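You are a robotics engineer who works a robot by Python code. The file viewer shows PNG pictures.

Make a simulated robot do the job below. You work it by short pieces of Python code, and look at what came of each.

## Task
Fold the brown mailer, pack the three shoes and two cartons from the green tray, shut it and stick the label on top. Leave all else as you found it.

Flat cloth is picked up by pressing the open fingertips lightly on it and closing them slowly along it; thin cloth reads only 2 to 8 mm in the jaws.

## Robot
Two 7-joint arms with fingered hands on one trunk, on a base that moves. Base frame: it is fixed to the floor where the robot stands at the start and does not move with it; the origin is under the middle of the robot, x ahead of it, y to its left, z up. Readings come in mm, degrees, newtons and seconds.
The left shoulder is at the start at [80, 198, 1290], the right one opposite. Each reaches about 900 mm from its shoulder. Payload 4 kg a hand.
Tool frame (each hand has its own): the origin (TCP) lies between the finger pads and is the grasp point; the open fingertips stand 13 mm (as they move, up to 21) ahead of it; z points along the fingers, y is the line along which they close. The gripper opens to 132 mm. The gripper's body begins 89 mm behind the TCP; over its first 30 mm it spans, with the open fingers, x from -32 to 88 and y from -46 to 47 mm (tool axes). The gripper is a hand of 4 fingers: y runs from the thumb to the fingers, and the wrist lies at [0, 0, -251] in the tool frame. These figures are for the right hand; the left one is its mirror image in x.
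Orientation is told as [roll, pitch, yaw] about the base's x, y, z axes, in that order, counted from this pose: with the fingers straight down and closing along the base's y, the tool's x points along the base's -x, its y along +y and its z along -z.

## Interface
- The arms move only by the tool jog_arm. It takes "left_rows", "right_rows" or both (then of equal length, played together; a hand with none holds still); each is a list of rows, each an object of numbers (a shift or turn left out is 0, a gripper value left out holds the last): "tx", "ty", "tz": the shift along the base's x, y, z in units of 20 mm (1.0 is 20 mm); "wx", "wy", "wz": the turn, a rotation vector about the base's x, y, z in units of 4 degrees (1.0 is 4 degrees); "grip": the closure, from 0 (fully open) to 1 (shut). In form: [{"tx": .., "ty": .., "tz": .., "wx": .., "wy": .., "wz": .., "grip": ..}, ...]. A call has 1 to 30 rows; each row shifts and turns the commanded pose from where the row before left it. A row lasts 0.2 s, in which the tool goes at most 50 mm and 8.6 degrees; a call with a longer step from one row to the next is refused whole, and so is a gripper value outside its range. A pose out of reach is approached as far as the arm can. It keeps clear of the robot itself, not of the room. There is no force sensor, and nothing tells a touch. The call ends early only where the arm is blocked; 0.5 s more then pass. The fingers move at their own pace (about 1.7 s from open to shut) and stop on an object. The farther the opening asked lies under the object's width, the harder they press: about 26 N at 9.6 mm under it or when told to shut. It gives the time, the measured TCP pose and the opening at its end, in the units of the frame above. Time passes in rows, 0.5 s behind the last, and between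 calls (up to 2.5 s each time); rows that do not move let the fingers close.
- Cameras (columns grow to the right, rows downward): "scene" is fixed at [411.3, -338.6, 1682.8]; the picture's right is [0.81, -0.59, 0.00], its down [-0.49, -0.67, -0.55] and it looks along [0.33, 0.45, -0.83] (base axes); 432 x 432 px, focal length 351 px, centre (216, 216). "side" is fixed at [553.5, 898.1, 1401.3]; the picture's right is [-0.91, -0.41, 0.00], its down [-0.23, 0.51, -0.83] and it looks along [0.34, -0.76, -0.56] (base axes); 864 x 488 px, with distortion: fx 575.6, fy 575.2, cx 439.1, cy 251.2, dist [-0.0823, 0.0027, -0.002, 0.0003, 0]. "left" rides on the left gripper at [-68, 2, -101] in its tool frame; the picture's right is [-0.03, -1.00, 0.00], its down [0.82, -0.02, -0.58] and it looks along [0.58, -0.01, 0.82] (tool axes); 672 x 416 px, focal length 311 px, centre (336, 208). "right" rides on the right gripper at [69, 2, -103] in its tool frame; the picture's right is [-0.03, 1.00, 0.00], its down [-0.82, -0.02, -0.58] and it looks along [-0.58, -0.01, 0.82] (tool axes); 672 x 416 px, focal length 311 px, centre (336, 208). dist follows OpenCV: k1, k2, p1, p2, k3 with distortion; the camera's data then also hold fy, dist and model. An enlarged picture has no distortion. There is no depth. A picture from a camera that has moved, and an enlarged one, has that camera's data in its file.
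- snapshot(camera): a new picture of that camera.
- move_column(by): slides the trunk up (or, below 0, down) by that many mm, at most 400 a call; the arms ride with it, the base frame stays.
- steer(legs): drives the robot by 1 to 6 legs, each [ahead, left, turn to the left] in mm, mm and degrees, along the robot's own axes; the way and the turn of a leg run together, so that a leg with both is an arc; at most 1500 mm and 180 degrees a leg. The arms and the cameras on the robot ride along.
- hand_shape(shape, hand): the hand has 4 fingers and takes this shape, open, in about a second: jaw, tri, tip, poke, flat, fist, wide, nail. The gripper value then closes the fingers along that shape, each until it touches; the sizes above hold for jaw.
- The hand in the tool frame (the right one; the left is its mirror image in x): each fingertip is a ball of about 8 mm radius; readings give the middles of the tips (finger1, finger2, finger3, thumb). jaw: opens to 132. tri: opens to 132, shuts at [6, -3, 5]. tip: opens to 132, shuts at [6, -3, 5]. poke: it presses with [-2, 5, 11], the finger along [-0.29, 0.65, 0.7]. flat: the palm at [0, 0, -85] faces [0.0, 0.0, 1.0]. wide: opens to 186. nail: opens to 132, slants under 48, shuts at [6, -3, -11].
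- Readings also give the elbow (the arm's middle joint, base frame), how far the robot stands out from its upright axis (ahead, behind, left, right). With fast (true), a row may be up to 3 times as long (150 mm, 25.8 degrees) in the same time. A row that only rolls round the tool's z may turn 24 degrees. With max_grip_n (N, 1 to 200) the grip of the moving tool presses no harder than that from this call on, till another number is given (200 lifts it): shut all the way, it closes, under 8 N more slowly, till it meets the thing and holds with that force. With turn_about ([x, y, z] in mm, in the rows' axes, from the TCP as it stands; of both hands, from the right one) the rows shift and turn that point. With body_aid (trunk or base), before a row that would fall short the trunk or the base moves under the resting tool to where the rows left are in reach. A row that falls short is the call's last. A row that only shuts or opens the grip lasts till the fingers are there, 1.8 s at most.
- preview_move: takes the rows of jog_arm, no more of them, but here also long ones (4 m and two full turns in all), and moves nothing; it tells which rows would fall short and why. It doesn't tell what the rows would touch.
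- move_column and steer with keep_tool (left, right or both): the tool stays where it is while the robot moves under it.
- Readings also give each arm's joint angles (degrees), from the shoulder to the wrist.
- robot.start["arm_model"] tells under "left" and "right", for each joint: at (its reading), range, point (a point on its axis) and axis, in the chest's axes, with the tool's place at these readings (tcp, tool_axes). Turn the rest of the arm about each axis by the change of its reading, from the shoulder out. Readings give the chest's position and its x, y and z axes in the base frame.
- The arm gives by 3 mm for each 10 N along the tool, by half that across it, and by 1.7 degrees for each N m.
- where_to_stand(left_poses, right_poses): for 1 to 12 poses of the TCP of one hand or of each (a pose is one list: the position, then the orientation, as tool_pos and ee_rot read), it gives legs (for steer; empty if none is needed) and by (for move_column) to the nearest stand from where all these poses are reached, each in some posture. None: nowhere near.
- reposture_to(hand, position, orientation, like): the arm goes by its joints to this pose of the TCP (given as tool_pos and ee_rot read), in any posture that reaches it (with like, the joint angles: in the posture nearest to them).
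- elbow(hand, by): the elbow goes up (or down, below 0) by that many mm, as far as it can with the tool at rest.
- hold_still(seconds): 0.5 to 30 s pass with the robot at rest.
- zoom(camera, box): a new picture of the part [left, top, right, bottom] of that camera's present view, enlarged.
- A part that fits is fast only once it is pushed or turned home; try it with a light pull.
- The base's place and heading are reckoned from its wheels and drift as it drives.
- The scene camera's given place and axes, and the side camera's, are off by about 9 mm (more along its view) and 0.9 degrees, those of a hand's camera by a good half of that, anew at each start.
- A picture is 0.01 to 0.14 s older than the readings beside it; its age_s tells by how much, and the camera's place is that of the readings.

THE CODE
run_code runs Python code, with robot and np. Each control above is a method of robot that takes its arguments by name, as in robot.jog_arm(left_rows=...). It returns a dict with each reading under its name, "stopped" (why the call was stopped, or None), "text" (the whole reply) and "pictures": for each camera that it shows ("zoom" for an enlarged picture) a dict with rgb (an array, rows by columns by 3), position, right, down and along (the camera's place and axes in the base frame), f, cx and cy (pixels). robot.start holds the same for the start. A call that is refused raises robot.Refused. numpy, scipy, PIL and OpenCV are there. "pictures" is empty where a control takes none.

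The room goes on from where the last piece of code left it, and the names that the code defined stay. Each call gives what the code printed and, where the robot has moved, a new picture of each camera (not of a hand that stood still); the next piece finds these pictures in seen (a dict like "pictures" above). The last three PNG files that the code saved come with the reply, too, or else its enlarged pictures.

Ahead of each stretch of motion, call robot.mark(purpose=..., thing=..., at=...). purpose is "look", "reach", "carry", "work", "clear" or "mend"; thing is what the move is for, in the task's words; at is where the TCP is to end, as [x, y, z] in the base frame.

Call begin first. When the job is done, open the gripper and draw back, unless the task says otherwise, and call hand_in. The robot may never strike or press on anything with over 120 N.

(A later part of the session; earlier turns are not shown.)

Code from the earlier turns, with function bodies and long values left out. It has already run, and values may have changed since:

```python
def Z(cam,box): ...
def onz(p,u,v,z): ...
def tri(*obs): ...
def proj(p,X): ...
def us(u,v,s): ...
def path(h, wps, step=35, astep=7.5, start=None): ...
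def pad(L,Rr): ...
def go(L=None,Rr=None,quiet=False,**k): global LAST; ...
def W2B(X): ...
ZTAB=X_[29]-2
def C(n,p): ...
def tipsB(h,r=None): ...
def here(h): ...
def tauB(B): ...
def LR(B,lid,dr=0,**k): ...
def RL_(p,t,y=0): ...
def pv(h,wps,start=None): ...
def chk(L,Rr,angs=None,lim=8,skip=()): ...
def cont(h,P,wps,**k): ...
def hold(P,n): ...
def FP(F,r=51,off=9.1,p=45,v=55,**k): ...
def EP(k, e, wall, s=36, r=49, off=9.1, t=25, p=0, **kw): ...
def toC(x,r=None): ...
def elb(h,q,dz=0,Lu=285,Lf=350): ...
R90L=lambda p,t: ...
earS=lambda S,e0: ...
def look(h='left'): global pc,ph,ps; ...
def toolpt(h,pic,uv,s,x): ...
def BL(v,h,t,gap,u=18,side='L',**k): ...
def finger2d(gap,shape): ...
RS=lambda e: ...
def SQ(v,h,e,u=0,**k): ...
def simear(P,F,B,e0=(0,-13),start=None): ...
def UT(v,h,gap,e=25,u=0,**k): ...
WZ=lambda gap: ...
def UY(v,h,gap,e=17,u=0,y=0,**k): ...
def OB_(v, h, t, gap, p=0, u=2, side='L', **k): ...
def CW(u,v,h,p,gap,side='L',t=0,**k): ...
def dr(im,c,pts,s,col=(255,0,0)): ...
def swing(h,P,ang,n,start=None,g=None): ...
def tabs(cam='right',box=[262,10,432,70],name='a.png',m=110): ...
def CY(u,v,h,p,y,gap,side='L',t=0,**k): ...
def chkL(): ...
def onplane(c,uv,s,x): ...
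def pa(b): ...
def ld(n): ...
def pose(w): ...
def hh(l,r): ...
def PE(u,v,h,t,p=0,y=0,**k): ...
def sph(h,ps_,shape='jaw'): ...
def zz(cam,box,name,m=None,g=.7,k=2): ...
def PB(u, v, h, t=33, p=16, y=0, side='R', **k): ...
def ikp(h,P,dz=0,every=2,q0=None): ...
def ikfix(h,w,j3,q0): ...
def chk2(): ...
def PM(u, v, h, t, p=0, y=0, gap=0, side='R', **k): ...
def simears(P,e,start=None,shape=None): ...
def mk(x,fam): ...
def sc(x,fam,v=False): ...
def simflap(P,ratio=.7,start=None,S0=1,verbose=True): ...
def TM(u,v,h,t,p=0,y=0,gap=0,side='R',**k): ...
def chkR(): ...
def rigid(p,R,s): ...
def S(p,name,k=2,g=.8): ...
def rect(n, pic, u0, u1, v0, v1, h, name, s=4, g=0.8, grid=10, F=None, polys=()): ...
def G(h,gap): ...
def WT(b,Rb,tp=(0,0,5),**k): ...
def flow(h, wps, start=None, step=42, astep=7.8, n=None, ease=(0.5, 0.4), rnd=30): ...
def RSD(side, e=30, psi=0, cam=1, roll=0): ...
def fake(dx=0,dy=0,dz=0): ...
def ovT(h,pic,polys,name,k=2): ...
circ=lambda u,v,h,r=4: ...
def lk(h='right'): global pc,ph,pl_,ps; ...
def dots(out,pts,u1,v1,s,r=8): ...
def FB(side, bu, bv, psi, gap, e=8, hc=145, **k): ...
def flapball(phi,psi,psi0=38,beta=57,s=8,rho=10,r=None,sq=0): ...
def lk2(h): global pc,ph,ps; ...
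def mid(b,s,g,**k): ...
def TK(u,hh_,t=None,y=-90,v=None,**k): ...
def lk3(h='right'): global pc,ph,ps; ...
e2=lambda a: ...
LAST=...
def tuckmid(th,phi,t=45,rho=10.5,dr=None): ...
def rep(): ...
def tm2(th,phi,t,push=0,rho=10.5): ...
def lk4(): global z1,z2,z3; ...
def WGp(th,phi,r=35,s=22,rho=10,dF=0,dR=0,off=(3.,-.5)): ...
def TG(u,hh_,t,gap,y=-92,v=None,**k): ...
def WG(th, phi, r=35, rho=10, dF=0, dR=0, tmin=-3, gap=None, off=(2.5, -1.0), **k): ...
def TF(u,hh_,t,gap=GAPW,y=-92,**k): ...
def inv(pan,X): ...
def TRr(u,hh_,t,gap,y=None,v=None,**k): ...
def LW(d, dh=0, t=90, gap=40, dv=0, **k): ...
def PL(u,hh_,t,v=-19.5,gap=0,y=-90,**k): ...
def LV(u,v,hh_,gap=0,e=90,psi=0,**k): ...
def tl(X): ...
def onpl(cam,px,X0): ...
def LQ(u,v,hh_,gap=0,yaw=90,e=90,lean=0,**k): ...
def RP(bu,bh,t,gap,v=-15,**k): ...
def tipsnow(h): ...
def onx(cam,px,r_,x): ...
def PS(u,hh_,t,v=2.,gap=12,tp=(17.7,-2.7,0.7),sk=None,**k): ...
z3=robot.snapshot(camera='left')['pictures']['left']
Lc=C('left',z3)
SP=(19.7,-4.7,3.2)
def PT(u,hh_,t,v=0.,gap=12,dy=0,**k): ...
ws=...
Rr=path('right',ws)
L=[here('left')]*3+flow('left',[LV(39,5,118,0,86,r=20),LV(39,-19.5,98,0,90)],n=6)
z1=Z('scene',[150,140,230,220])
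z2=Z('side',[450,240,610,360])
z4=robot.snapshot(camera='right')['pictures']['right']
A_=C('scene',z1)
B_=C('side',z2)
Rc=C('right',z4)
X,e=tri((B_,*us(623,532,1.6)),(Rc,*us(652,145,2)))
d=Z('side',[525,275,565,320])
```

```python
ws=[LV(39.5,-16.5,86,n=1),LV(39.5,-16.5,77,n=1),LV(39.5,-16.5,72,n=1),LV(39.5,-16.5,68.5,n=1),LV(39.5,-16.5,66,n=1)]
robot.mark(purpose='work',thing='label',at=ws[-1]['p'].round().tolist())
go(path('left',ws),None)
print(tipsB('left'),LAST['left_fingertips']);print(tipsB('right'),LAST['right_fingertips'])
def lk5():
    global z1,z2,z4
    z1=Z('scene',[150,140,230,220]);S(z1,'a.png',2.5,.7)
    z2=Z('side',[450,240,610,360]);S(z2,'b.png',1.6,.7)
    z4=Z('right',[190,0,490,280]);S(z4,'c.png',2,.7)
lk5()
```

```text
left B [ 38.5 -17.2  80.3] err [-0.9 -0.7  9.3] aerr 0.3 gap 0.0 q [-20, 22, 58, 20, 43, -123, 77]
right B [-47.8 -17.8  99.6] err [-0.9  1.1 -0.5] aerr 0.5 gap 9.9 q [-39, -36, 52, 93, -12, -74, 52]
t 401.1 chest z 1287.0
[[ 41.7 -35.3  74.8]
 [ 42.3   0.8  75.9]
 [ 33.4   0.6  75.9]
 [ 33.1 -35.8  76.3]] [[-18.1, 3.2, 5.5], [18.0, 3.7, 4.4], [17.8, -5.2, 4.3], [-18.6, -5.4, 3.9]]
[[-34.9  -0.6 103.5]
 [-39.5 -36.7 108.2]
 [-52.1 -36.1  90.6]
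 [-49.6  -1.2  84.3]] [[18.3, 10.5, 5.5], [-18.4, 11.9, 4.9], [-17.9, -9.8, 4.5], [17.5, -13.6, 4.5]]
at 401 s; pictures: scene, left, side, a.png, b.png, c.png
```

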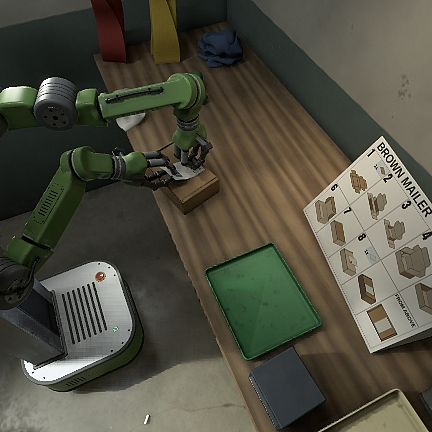

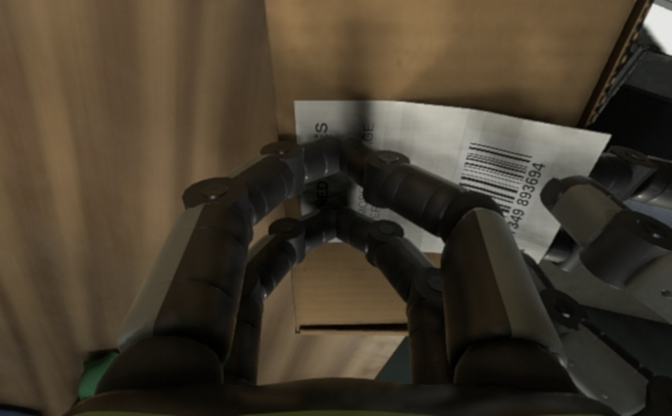

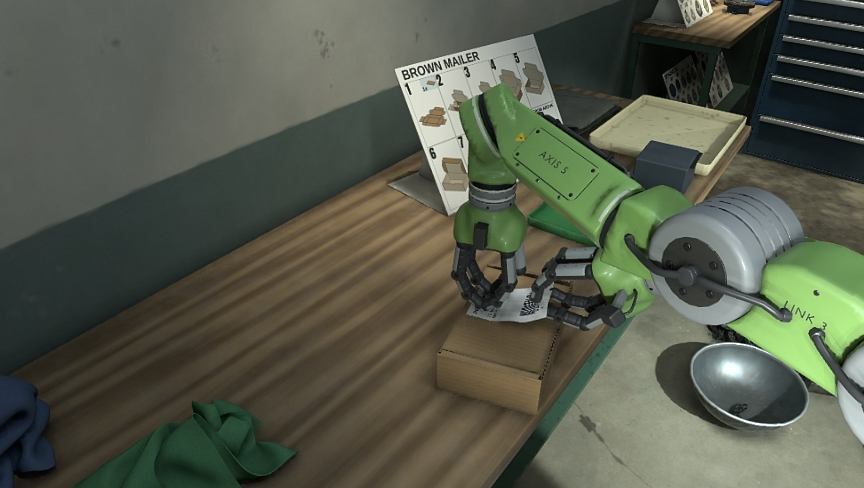

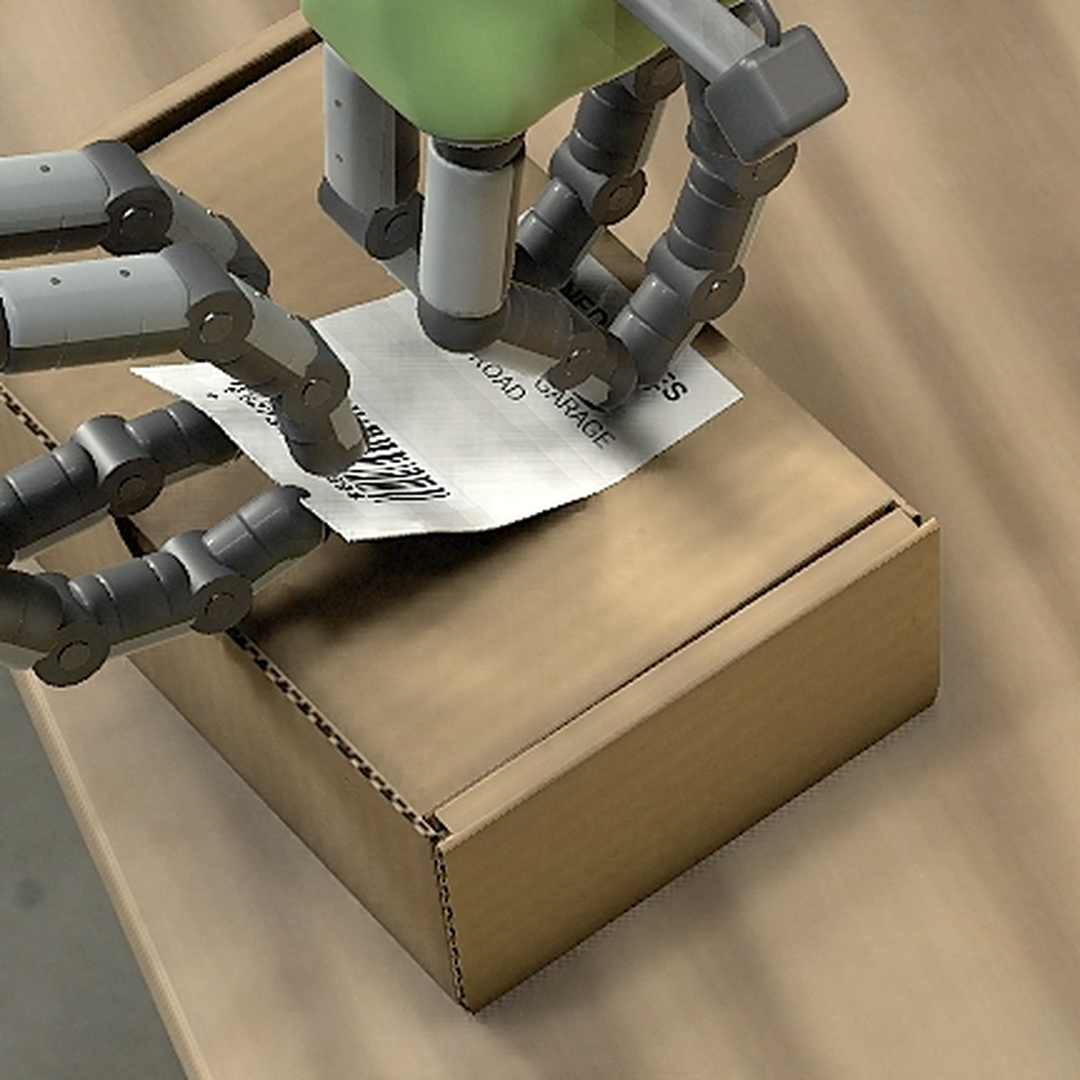

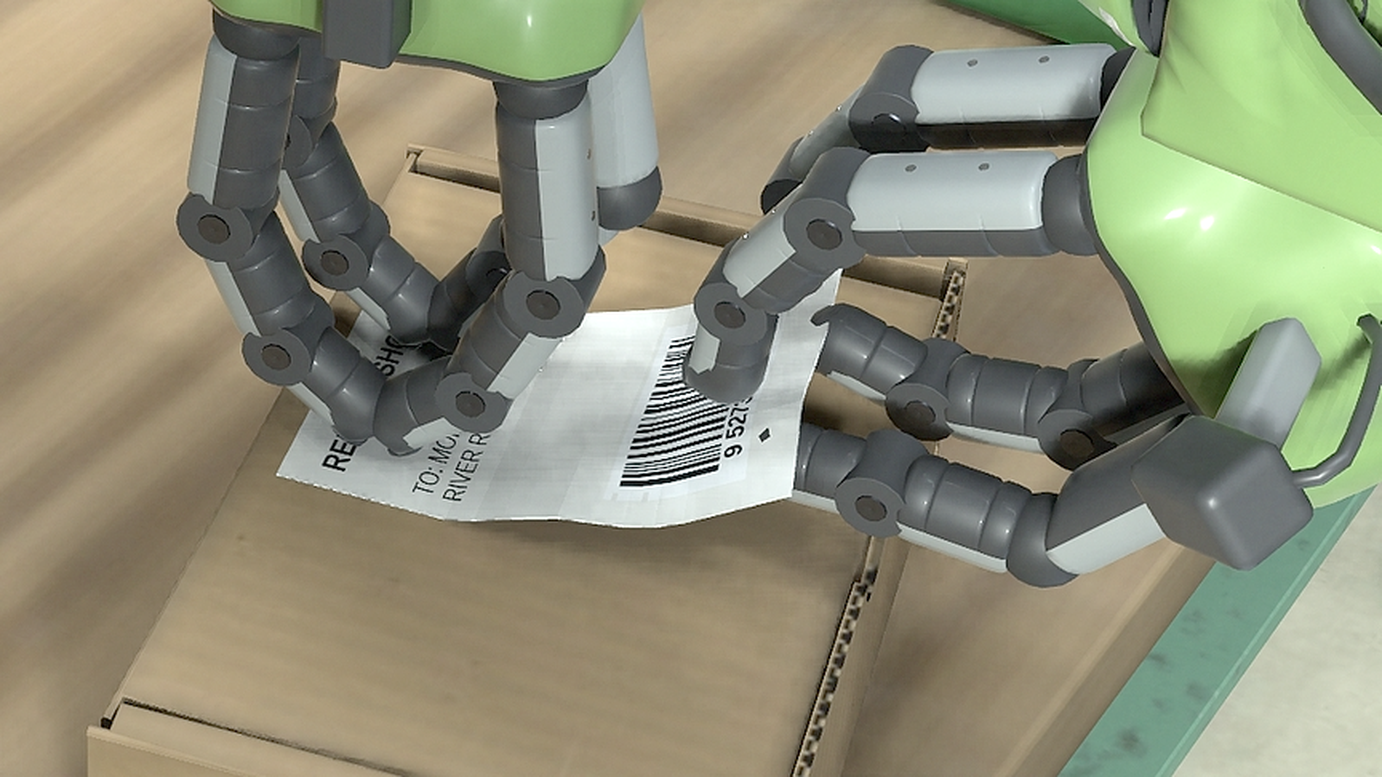

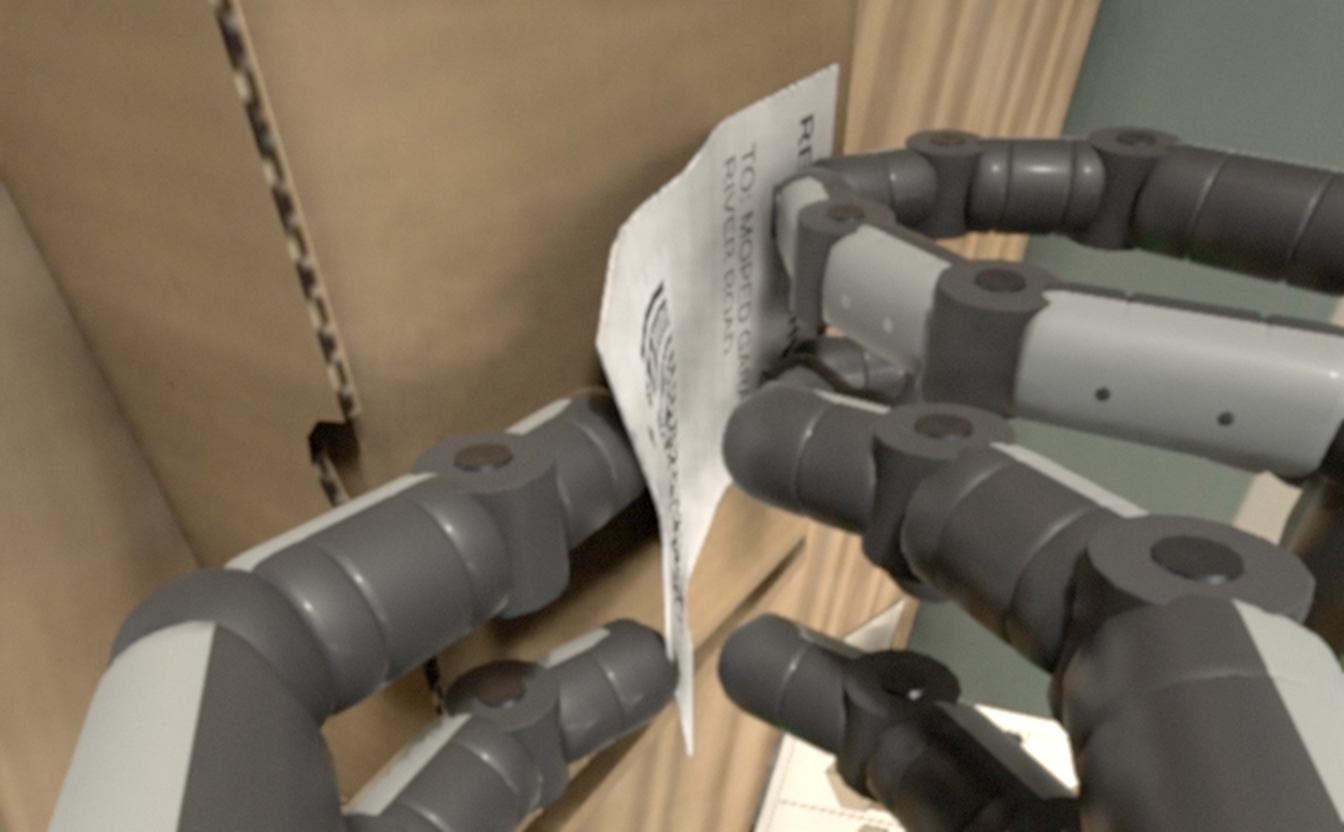

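```python
ws=[PT(-47,92.5,55,gap=16,n=1),PT(-51,92.5,54,gap=20,n=1),PT(-55,92.5,53,gap=20,n=1)]
robot.mark(purpose='clear',thing='label',at=ws[-1]['p'].round().tolist())
go(None,path('right',ws))
print(tipsB('right'),LAST['right_fingertips'])
lk5()
```

```text
left B [ 39.  -17.   79.7] err [-0.4 -0.5  8.7] aerr 0.2 gap 0.0 q [-20, 22, 58, 20, 43, -124, 77]
right B [-53.2 -18.4 102.1] err [ 1.6  0.6 -1.2] aerr 0.5 gap 20.2 q [-39, -37, 53, 94, -10, -77, 52]
t 402.2 chest z 1287.1
[[-37.   -1.4 109.9]
 [-42.2 -36.8 112.7]
 [-60.7 -36.5  87.8]
 [-59.4  -1.6  83.1]] [[18.2, 16.0, 5.5], [-17.7, 15.2, 5.4], [-17.5, -15.9, 5.4], [17.6, -18.9, 3.6]]
at 402 s; pictures: scene, right, side, a.png, b.png, c.png
```

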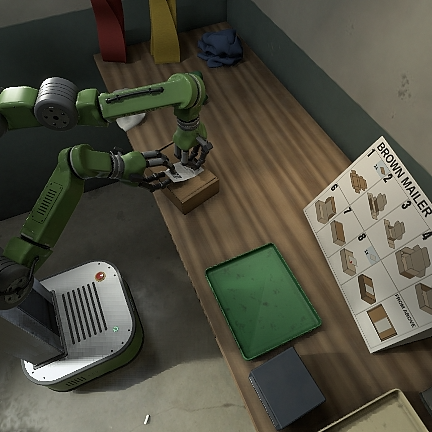

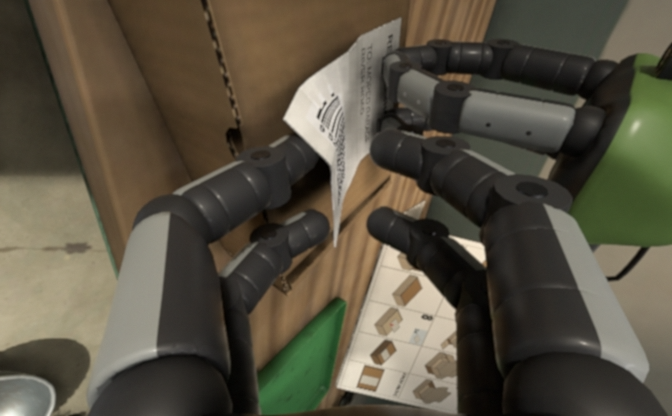

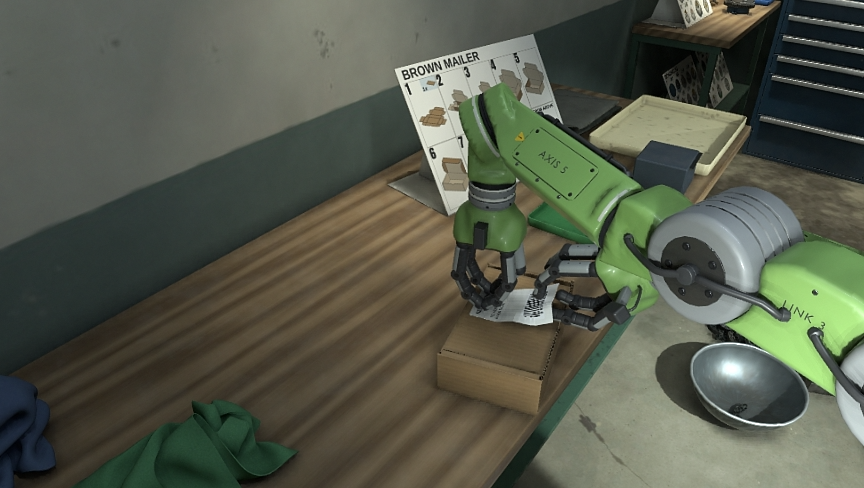

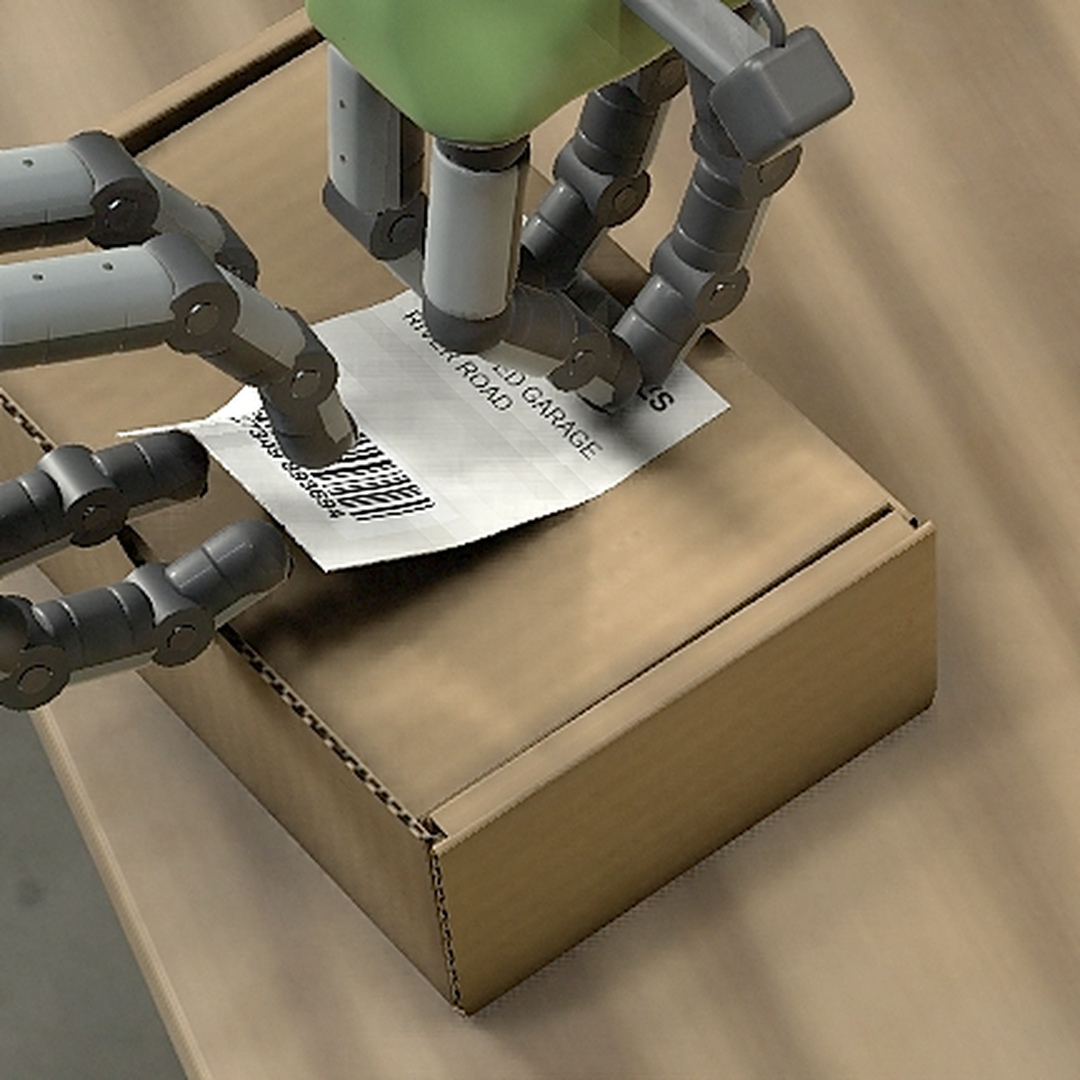

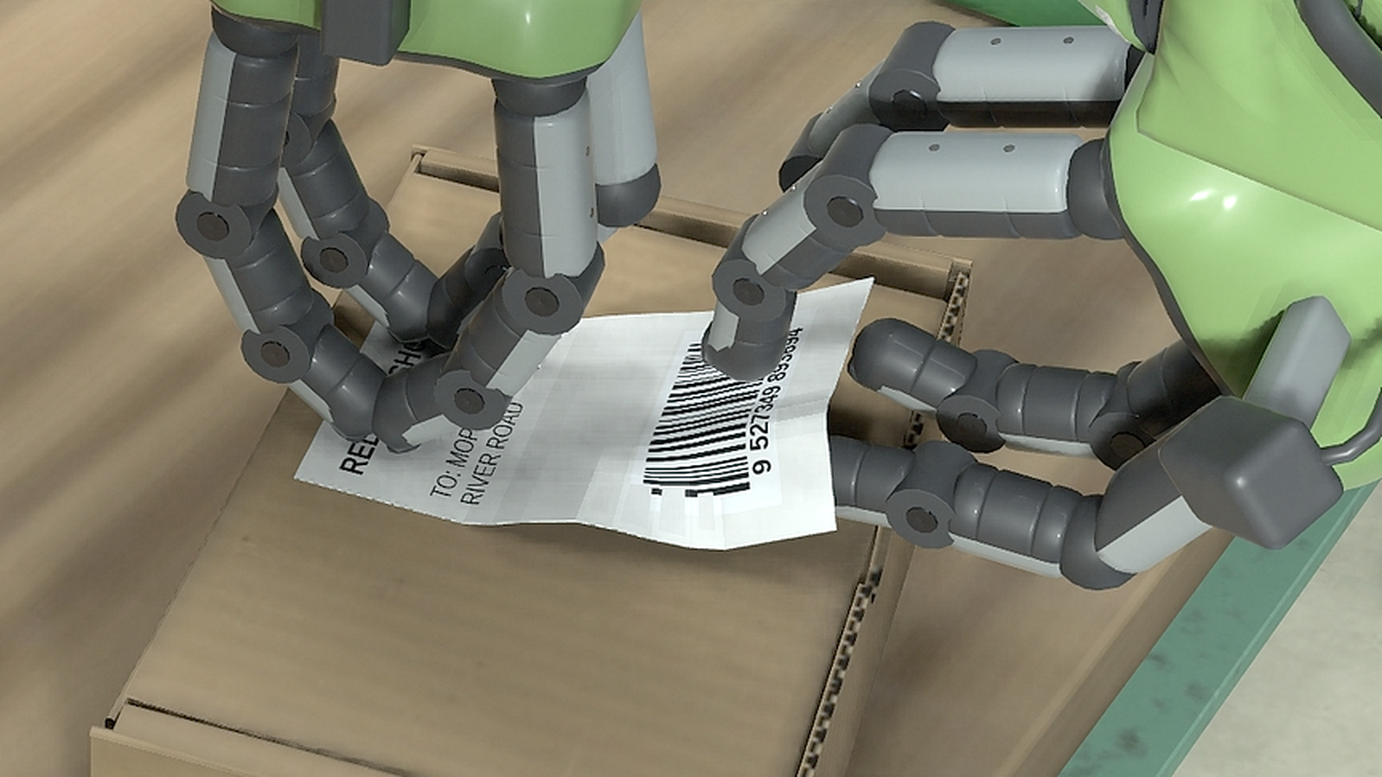

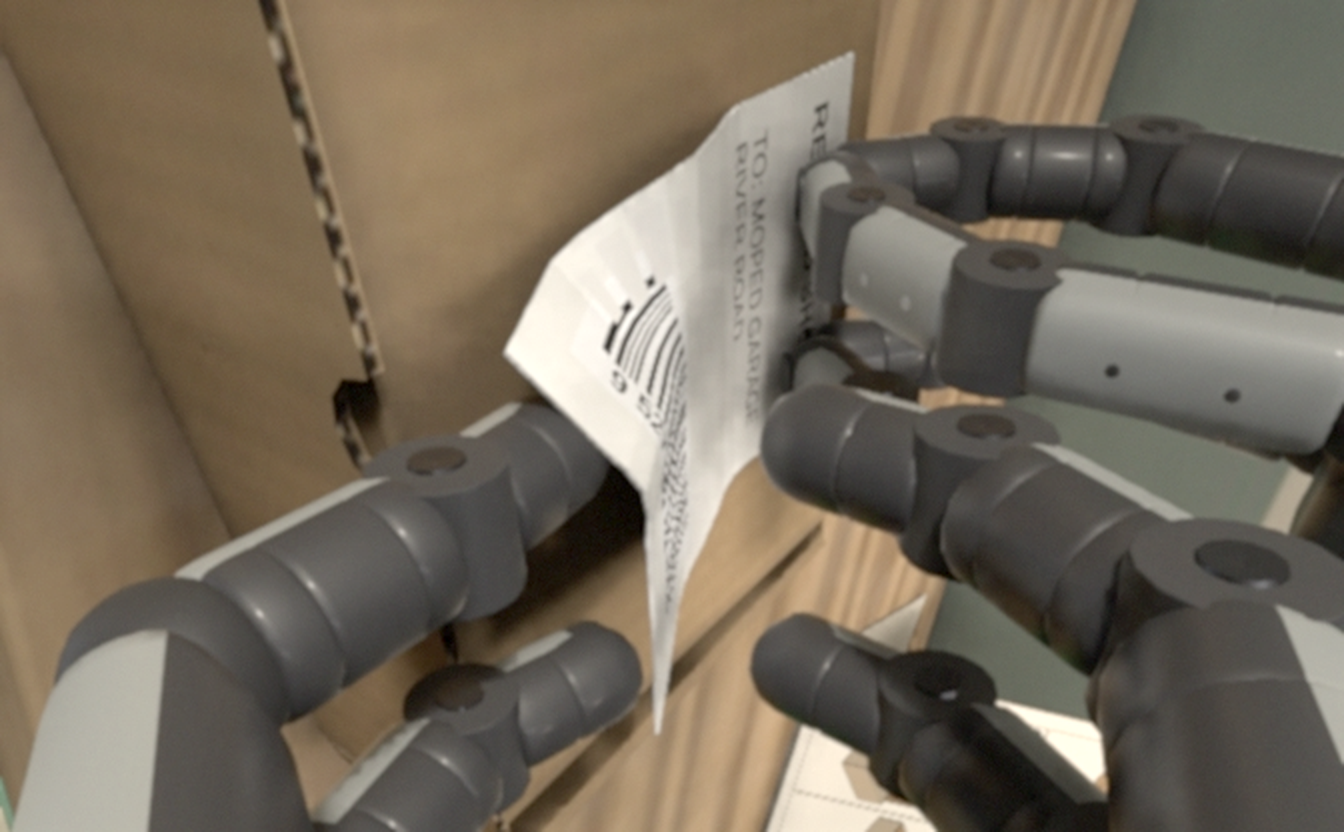

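```python
d1=Z('scene',[154,163,174,183]);S(d1,'a.png',2.2,.6)
d2=Z('side',[530,298,570,330]);S(d2,'b.png',1.6,.6)
d3=Z('right',[265,95,355,185]);S(d3,'c.png',1.9,.55)
```

```text
at 402 s; pictures: a.png, b.png, c.png
```

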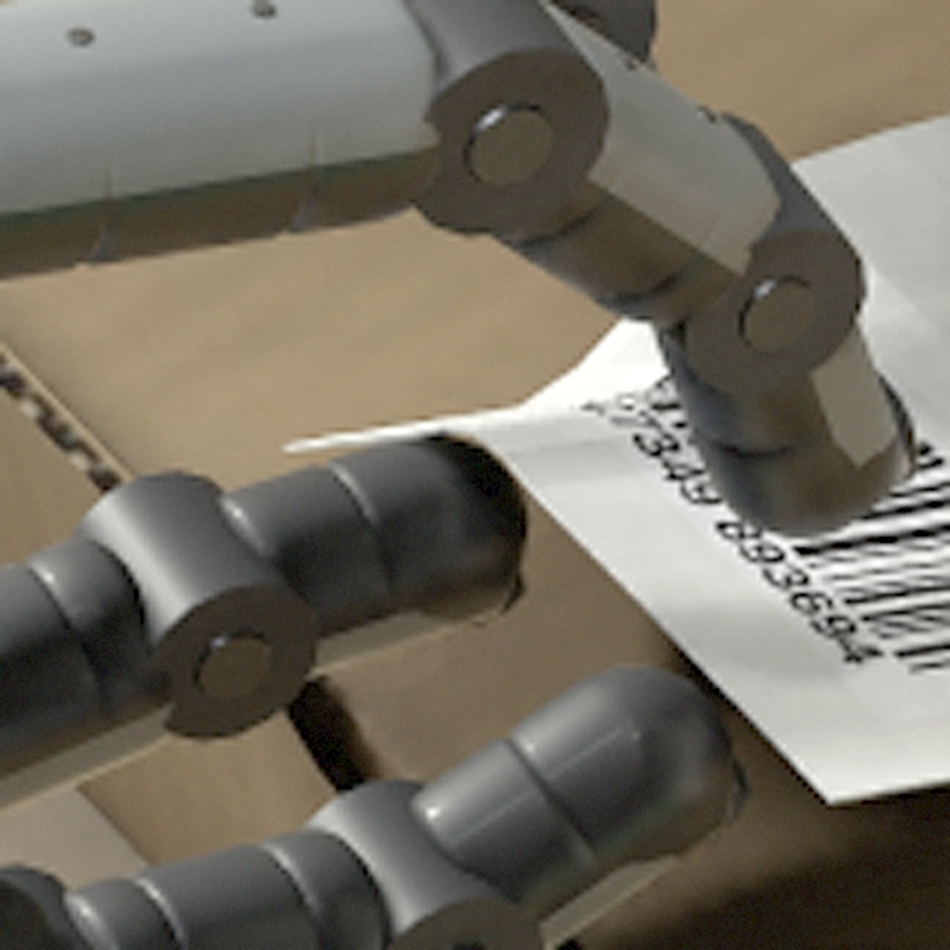

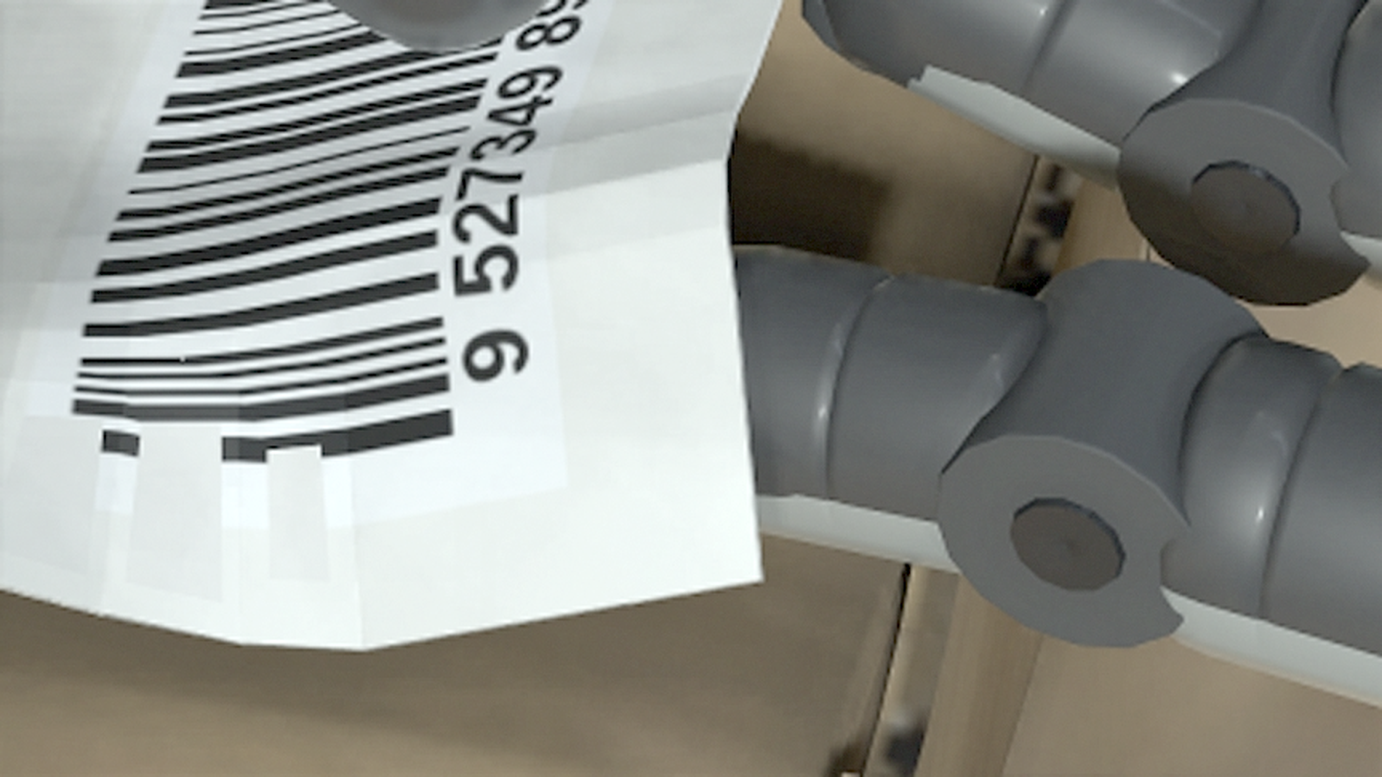

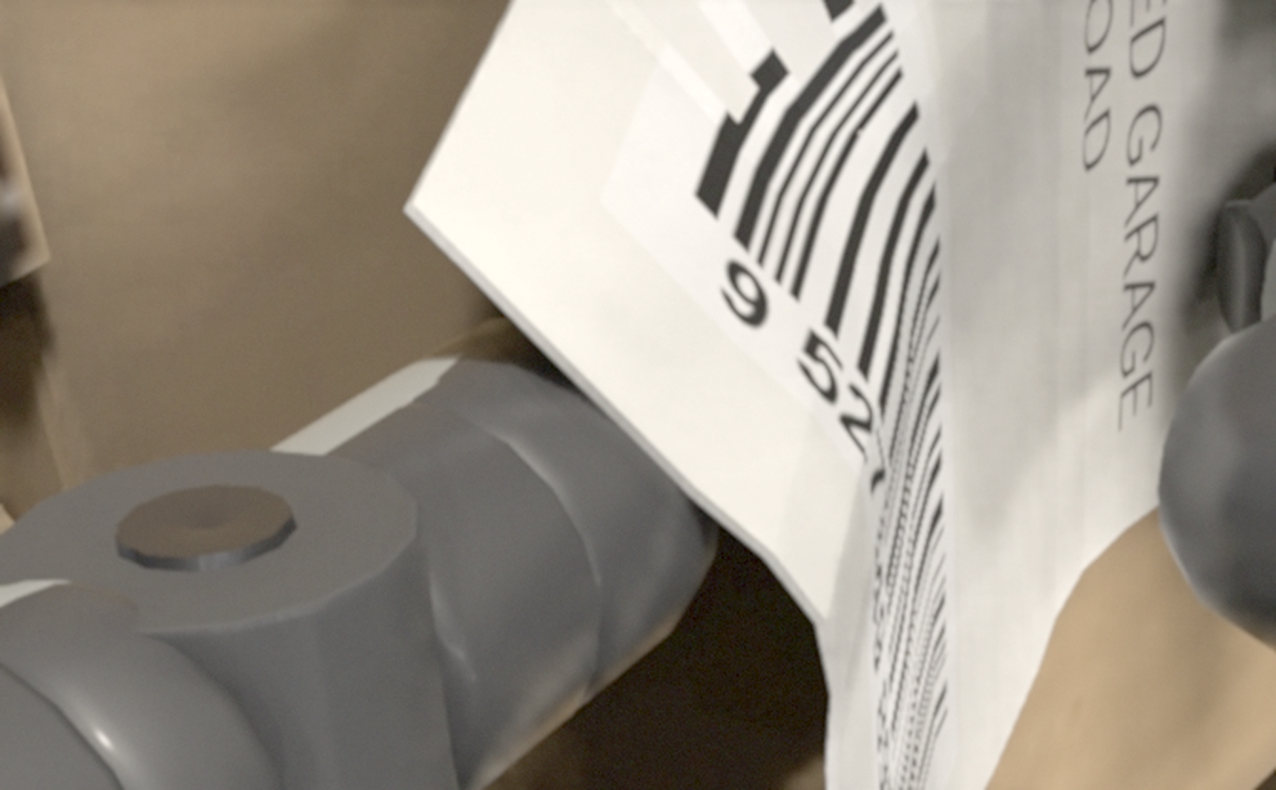

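```python
ws=[PT(-50,90.5,52,gap=20,n=1),PT(-46,88,50,gap=20,n=1),PT(-44.5,86.5,49,gap=20,n=1)]
Rr=path('right',ws);print([hh(here('left'),r) for r in Rr]);chk(None,Rr,lim=6,skip=('HAND',))
robot.mark(purpose='mend',thing='label',at=ws[-1]['p'].round().tolist())
go(None,Rr)
print(tipsB('right'),LAST['right_fingertips'])
lk5()
```

```text
[(np.float64(15.7), 'pip-o', 'ball+c'), (np.float64(11.4), 'pip-o', 'ball+c'), (np.float64(9.9), 'pip-o', 'ball+c')]
left B [ 38.9 -17.   79.7] err [-0.5 -0.5  8.7] aerr 0.3 gap 0.0 q [-20, 22, 58, 20, 43, -123, 77]
right B [-43.8 -19.2  98.3] err [-0.1 -0.3  1. ] aerr 0.4 gap 21.4 q [-38, -34, 55, 90, -4, -82, 50]
t 403.4 chest z 1287.2
[[-26.2  -2.6 106.6]
 [-30.2 -37.2 110.1]
 [-54.1 -37.3  83.8]
 [-49.8  -1.4  80.1]] [[17.6, 17.7, 5.1], [-17.4, 17.8, 5.4], [-17.7, -17.7, 4.5], [18.7, -17.7, 4.3]]
at 403 s; pictures: scene, right, side, a.png, b.png, c.png
```

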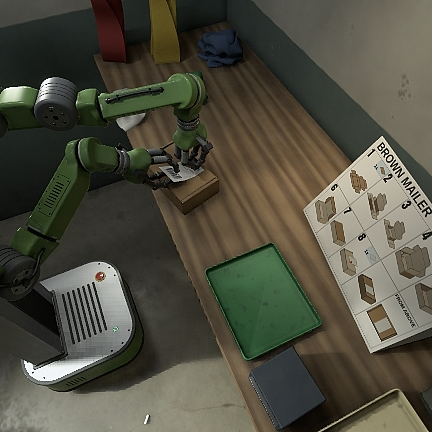

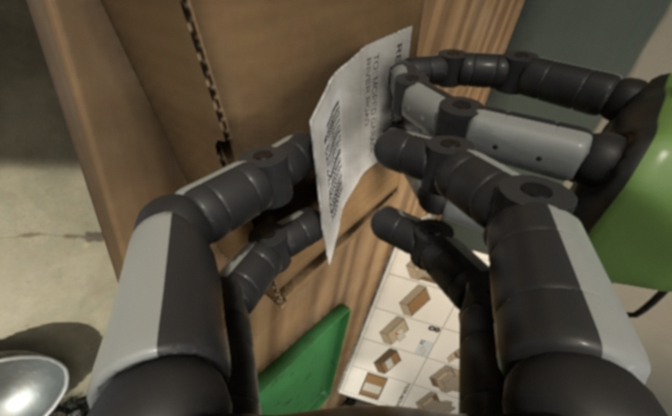

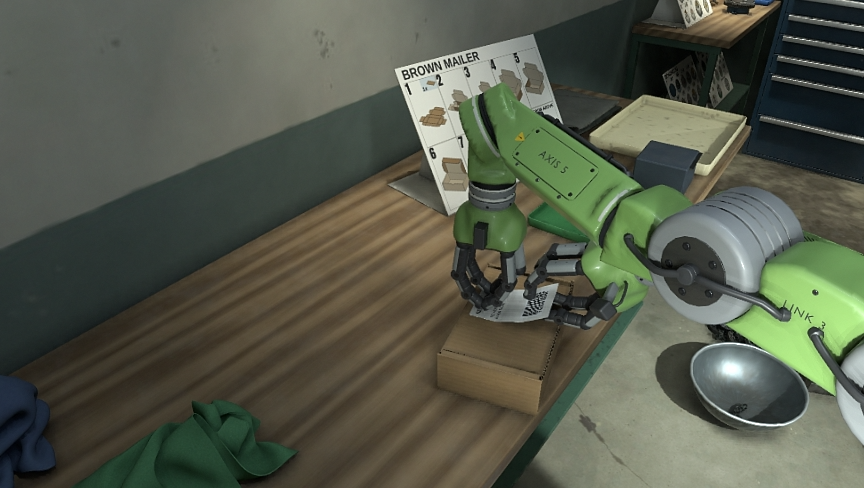

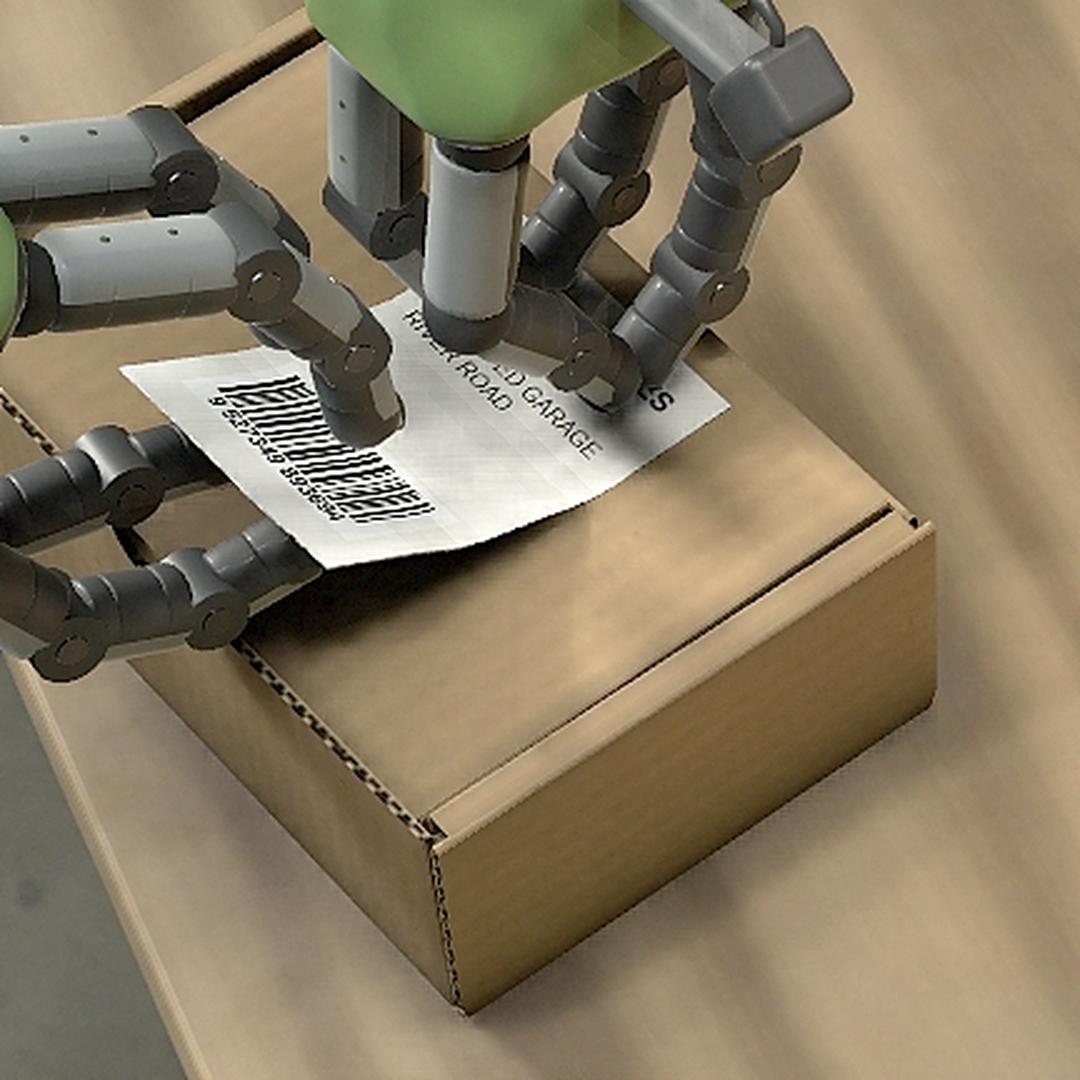

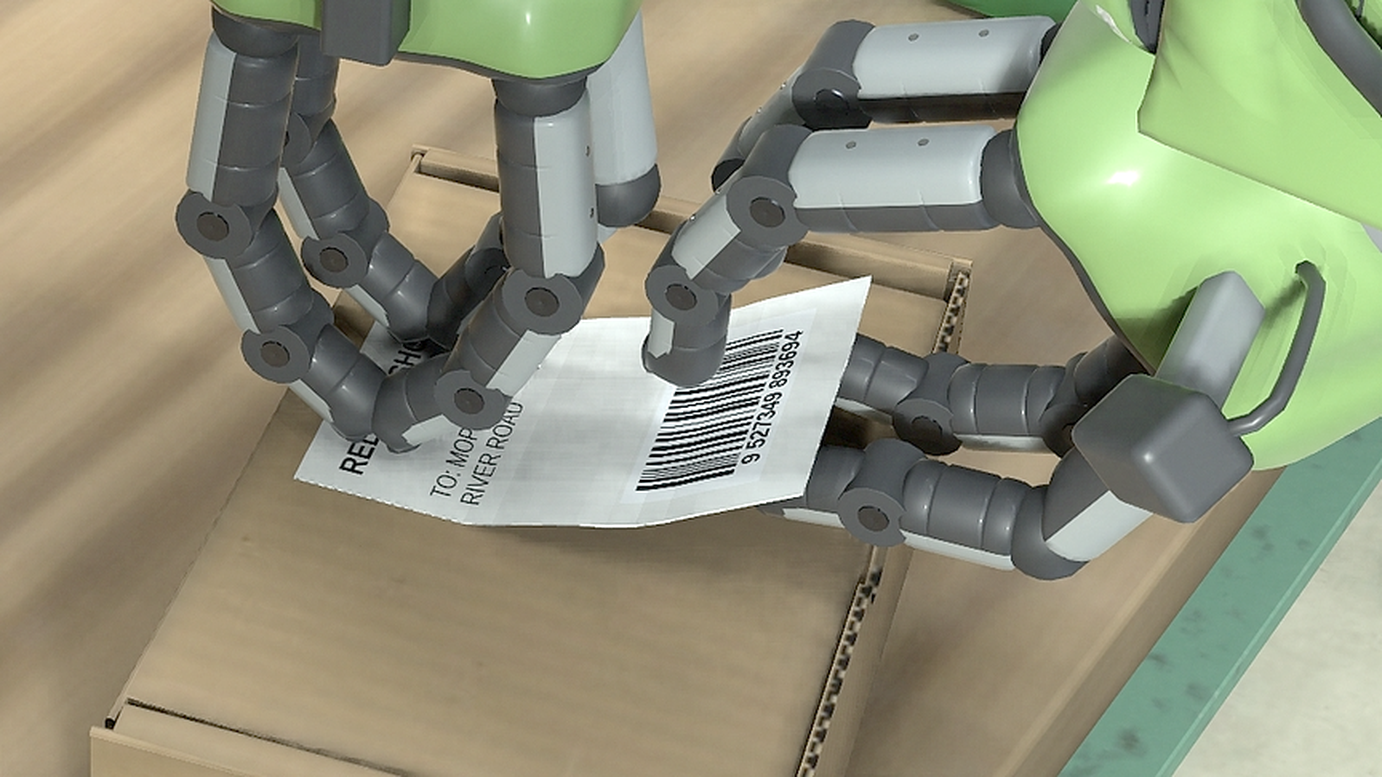

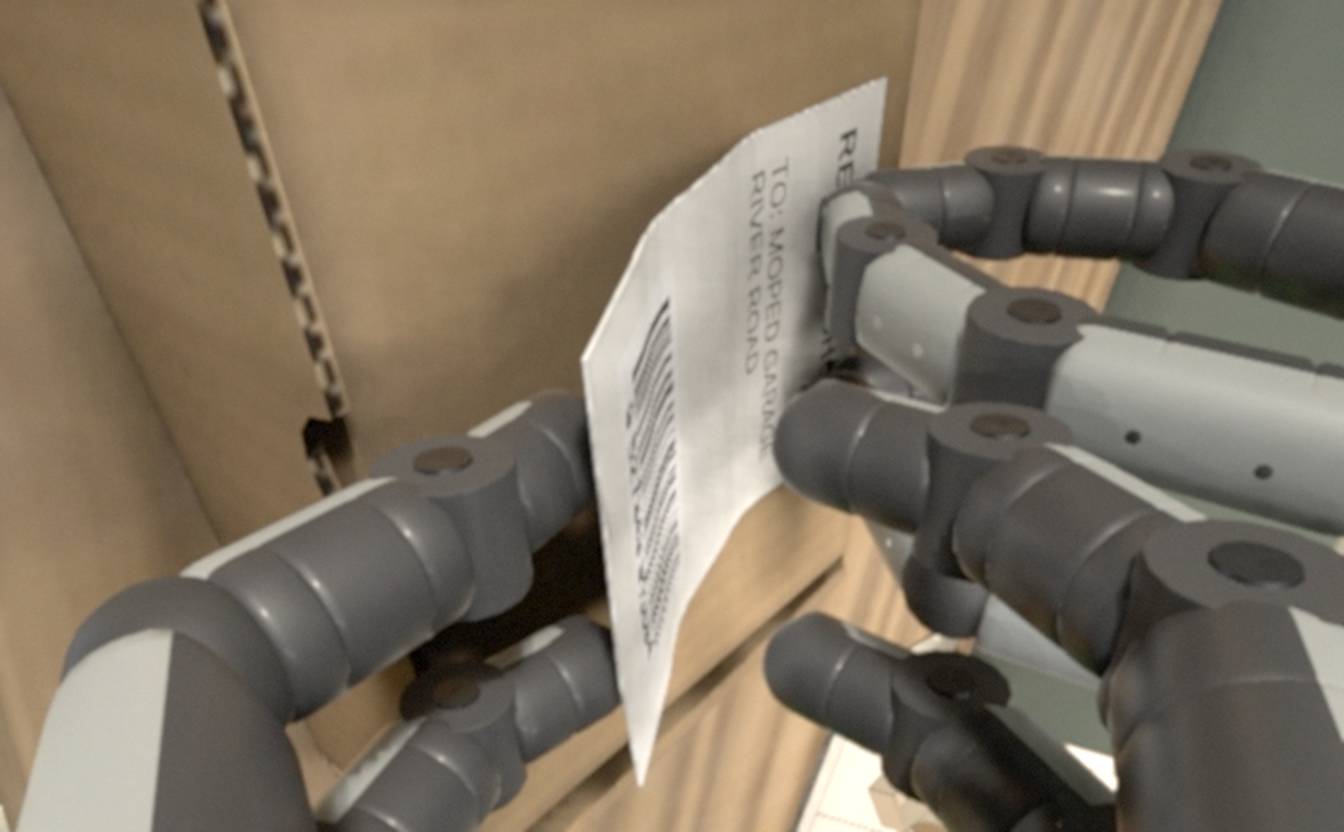

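```python
ws=[PT(-49,86,48,gap=20,n=1),PT(-56,86,47,gap=20,n=1),PT(-63,87,46,gap=20,n=1)]
Rr=path('right',ws);chk(None,Rr,lim=6,skip=('HAND',))
robot.mark(purpose='clear',thing='label',at=ws[-1]['p'].round().tolist())
go(None,Rr)
print(tipsB('right'),LAST['right_fingertips'])
lk5()
```

```text
left B [ 38.9 -17.   79.7] err [-0.5 -0.5  8.7] aerr 0.3 gap 0.0 q [-20, 22, 58, 20, 43, -123, 77]
right B [-61.9 -18.7  98.5] err [-0.3  0.2  0.8] aerr 0.4 gap 21.4 q [-38, -36, 57, 91, -1, -87, 51]
t 404.5 chest z 1287.2
[[-43.9  -2.2 105.8]
 [-47.7 -36.8 109.5]
 [-73.  -36.9  84.6]
 [-68.9  -0.9  80.7]] [[17.6, 17.7, 5.1], [-17.4, 17.8, 5.4], [-17.7, -17.7, 4.5], [18.7, -17.7, 4.3]]
at 404 s; pictures: scene, right, side, a.png, b.png, c.png
```

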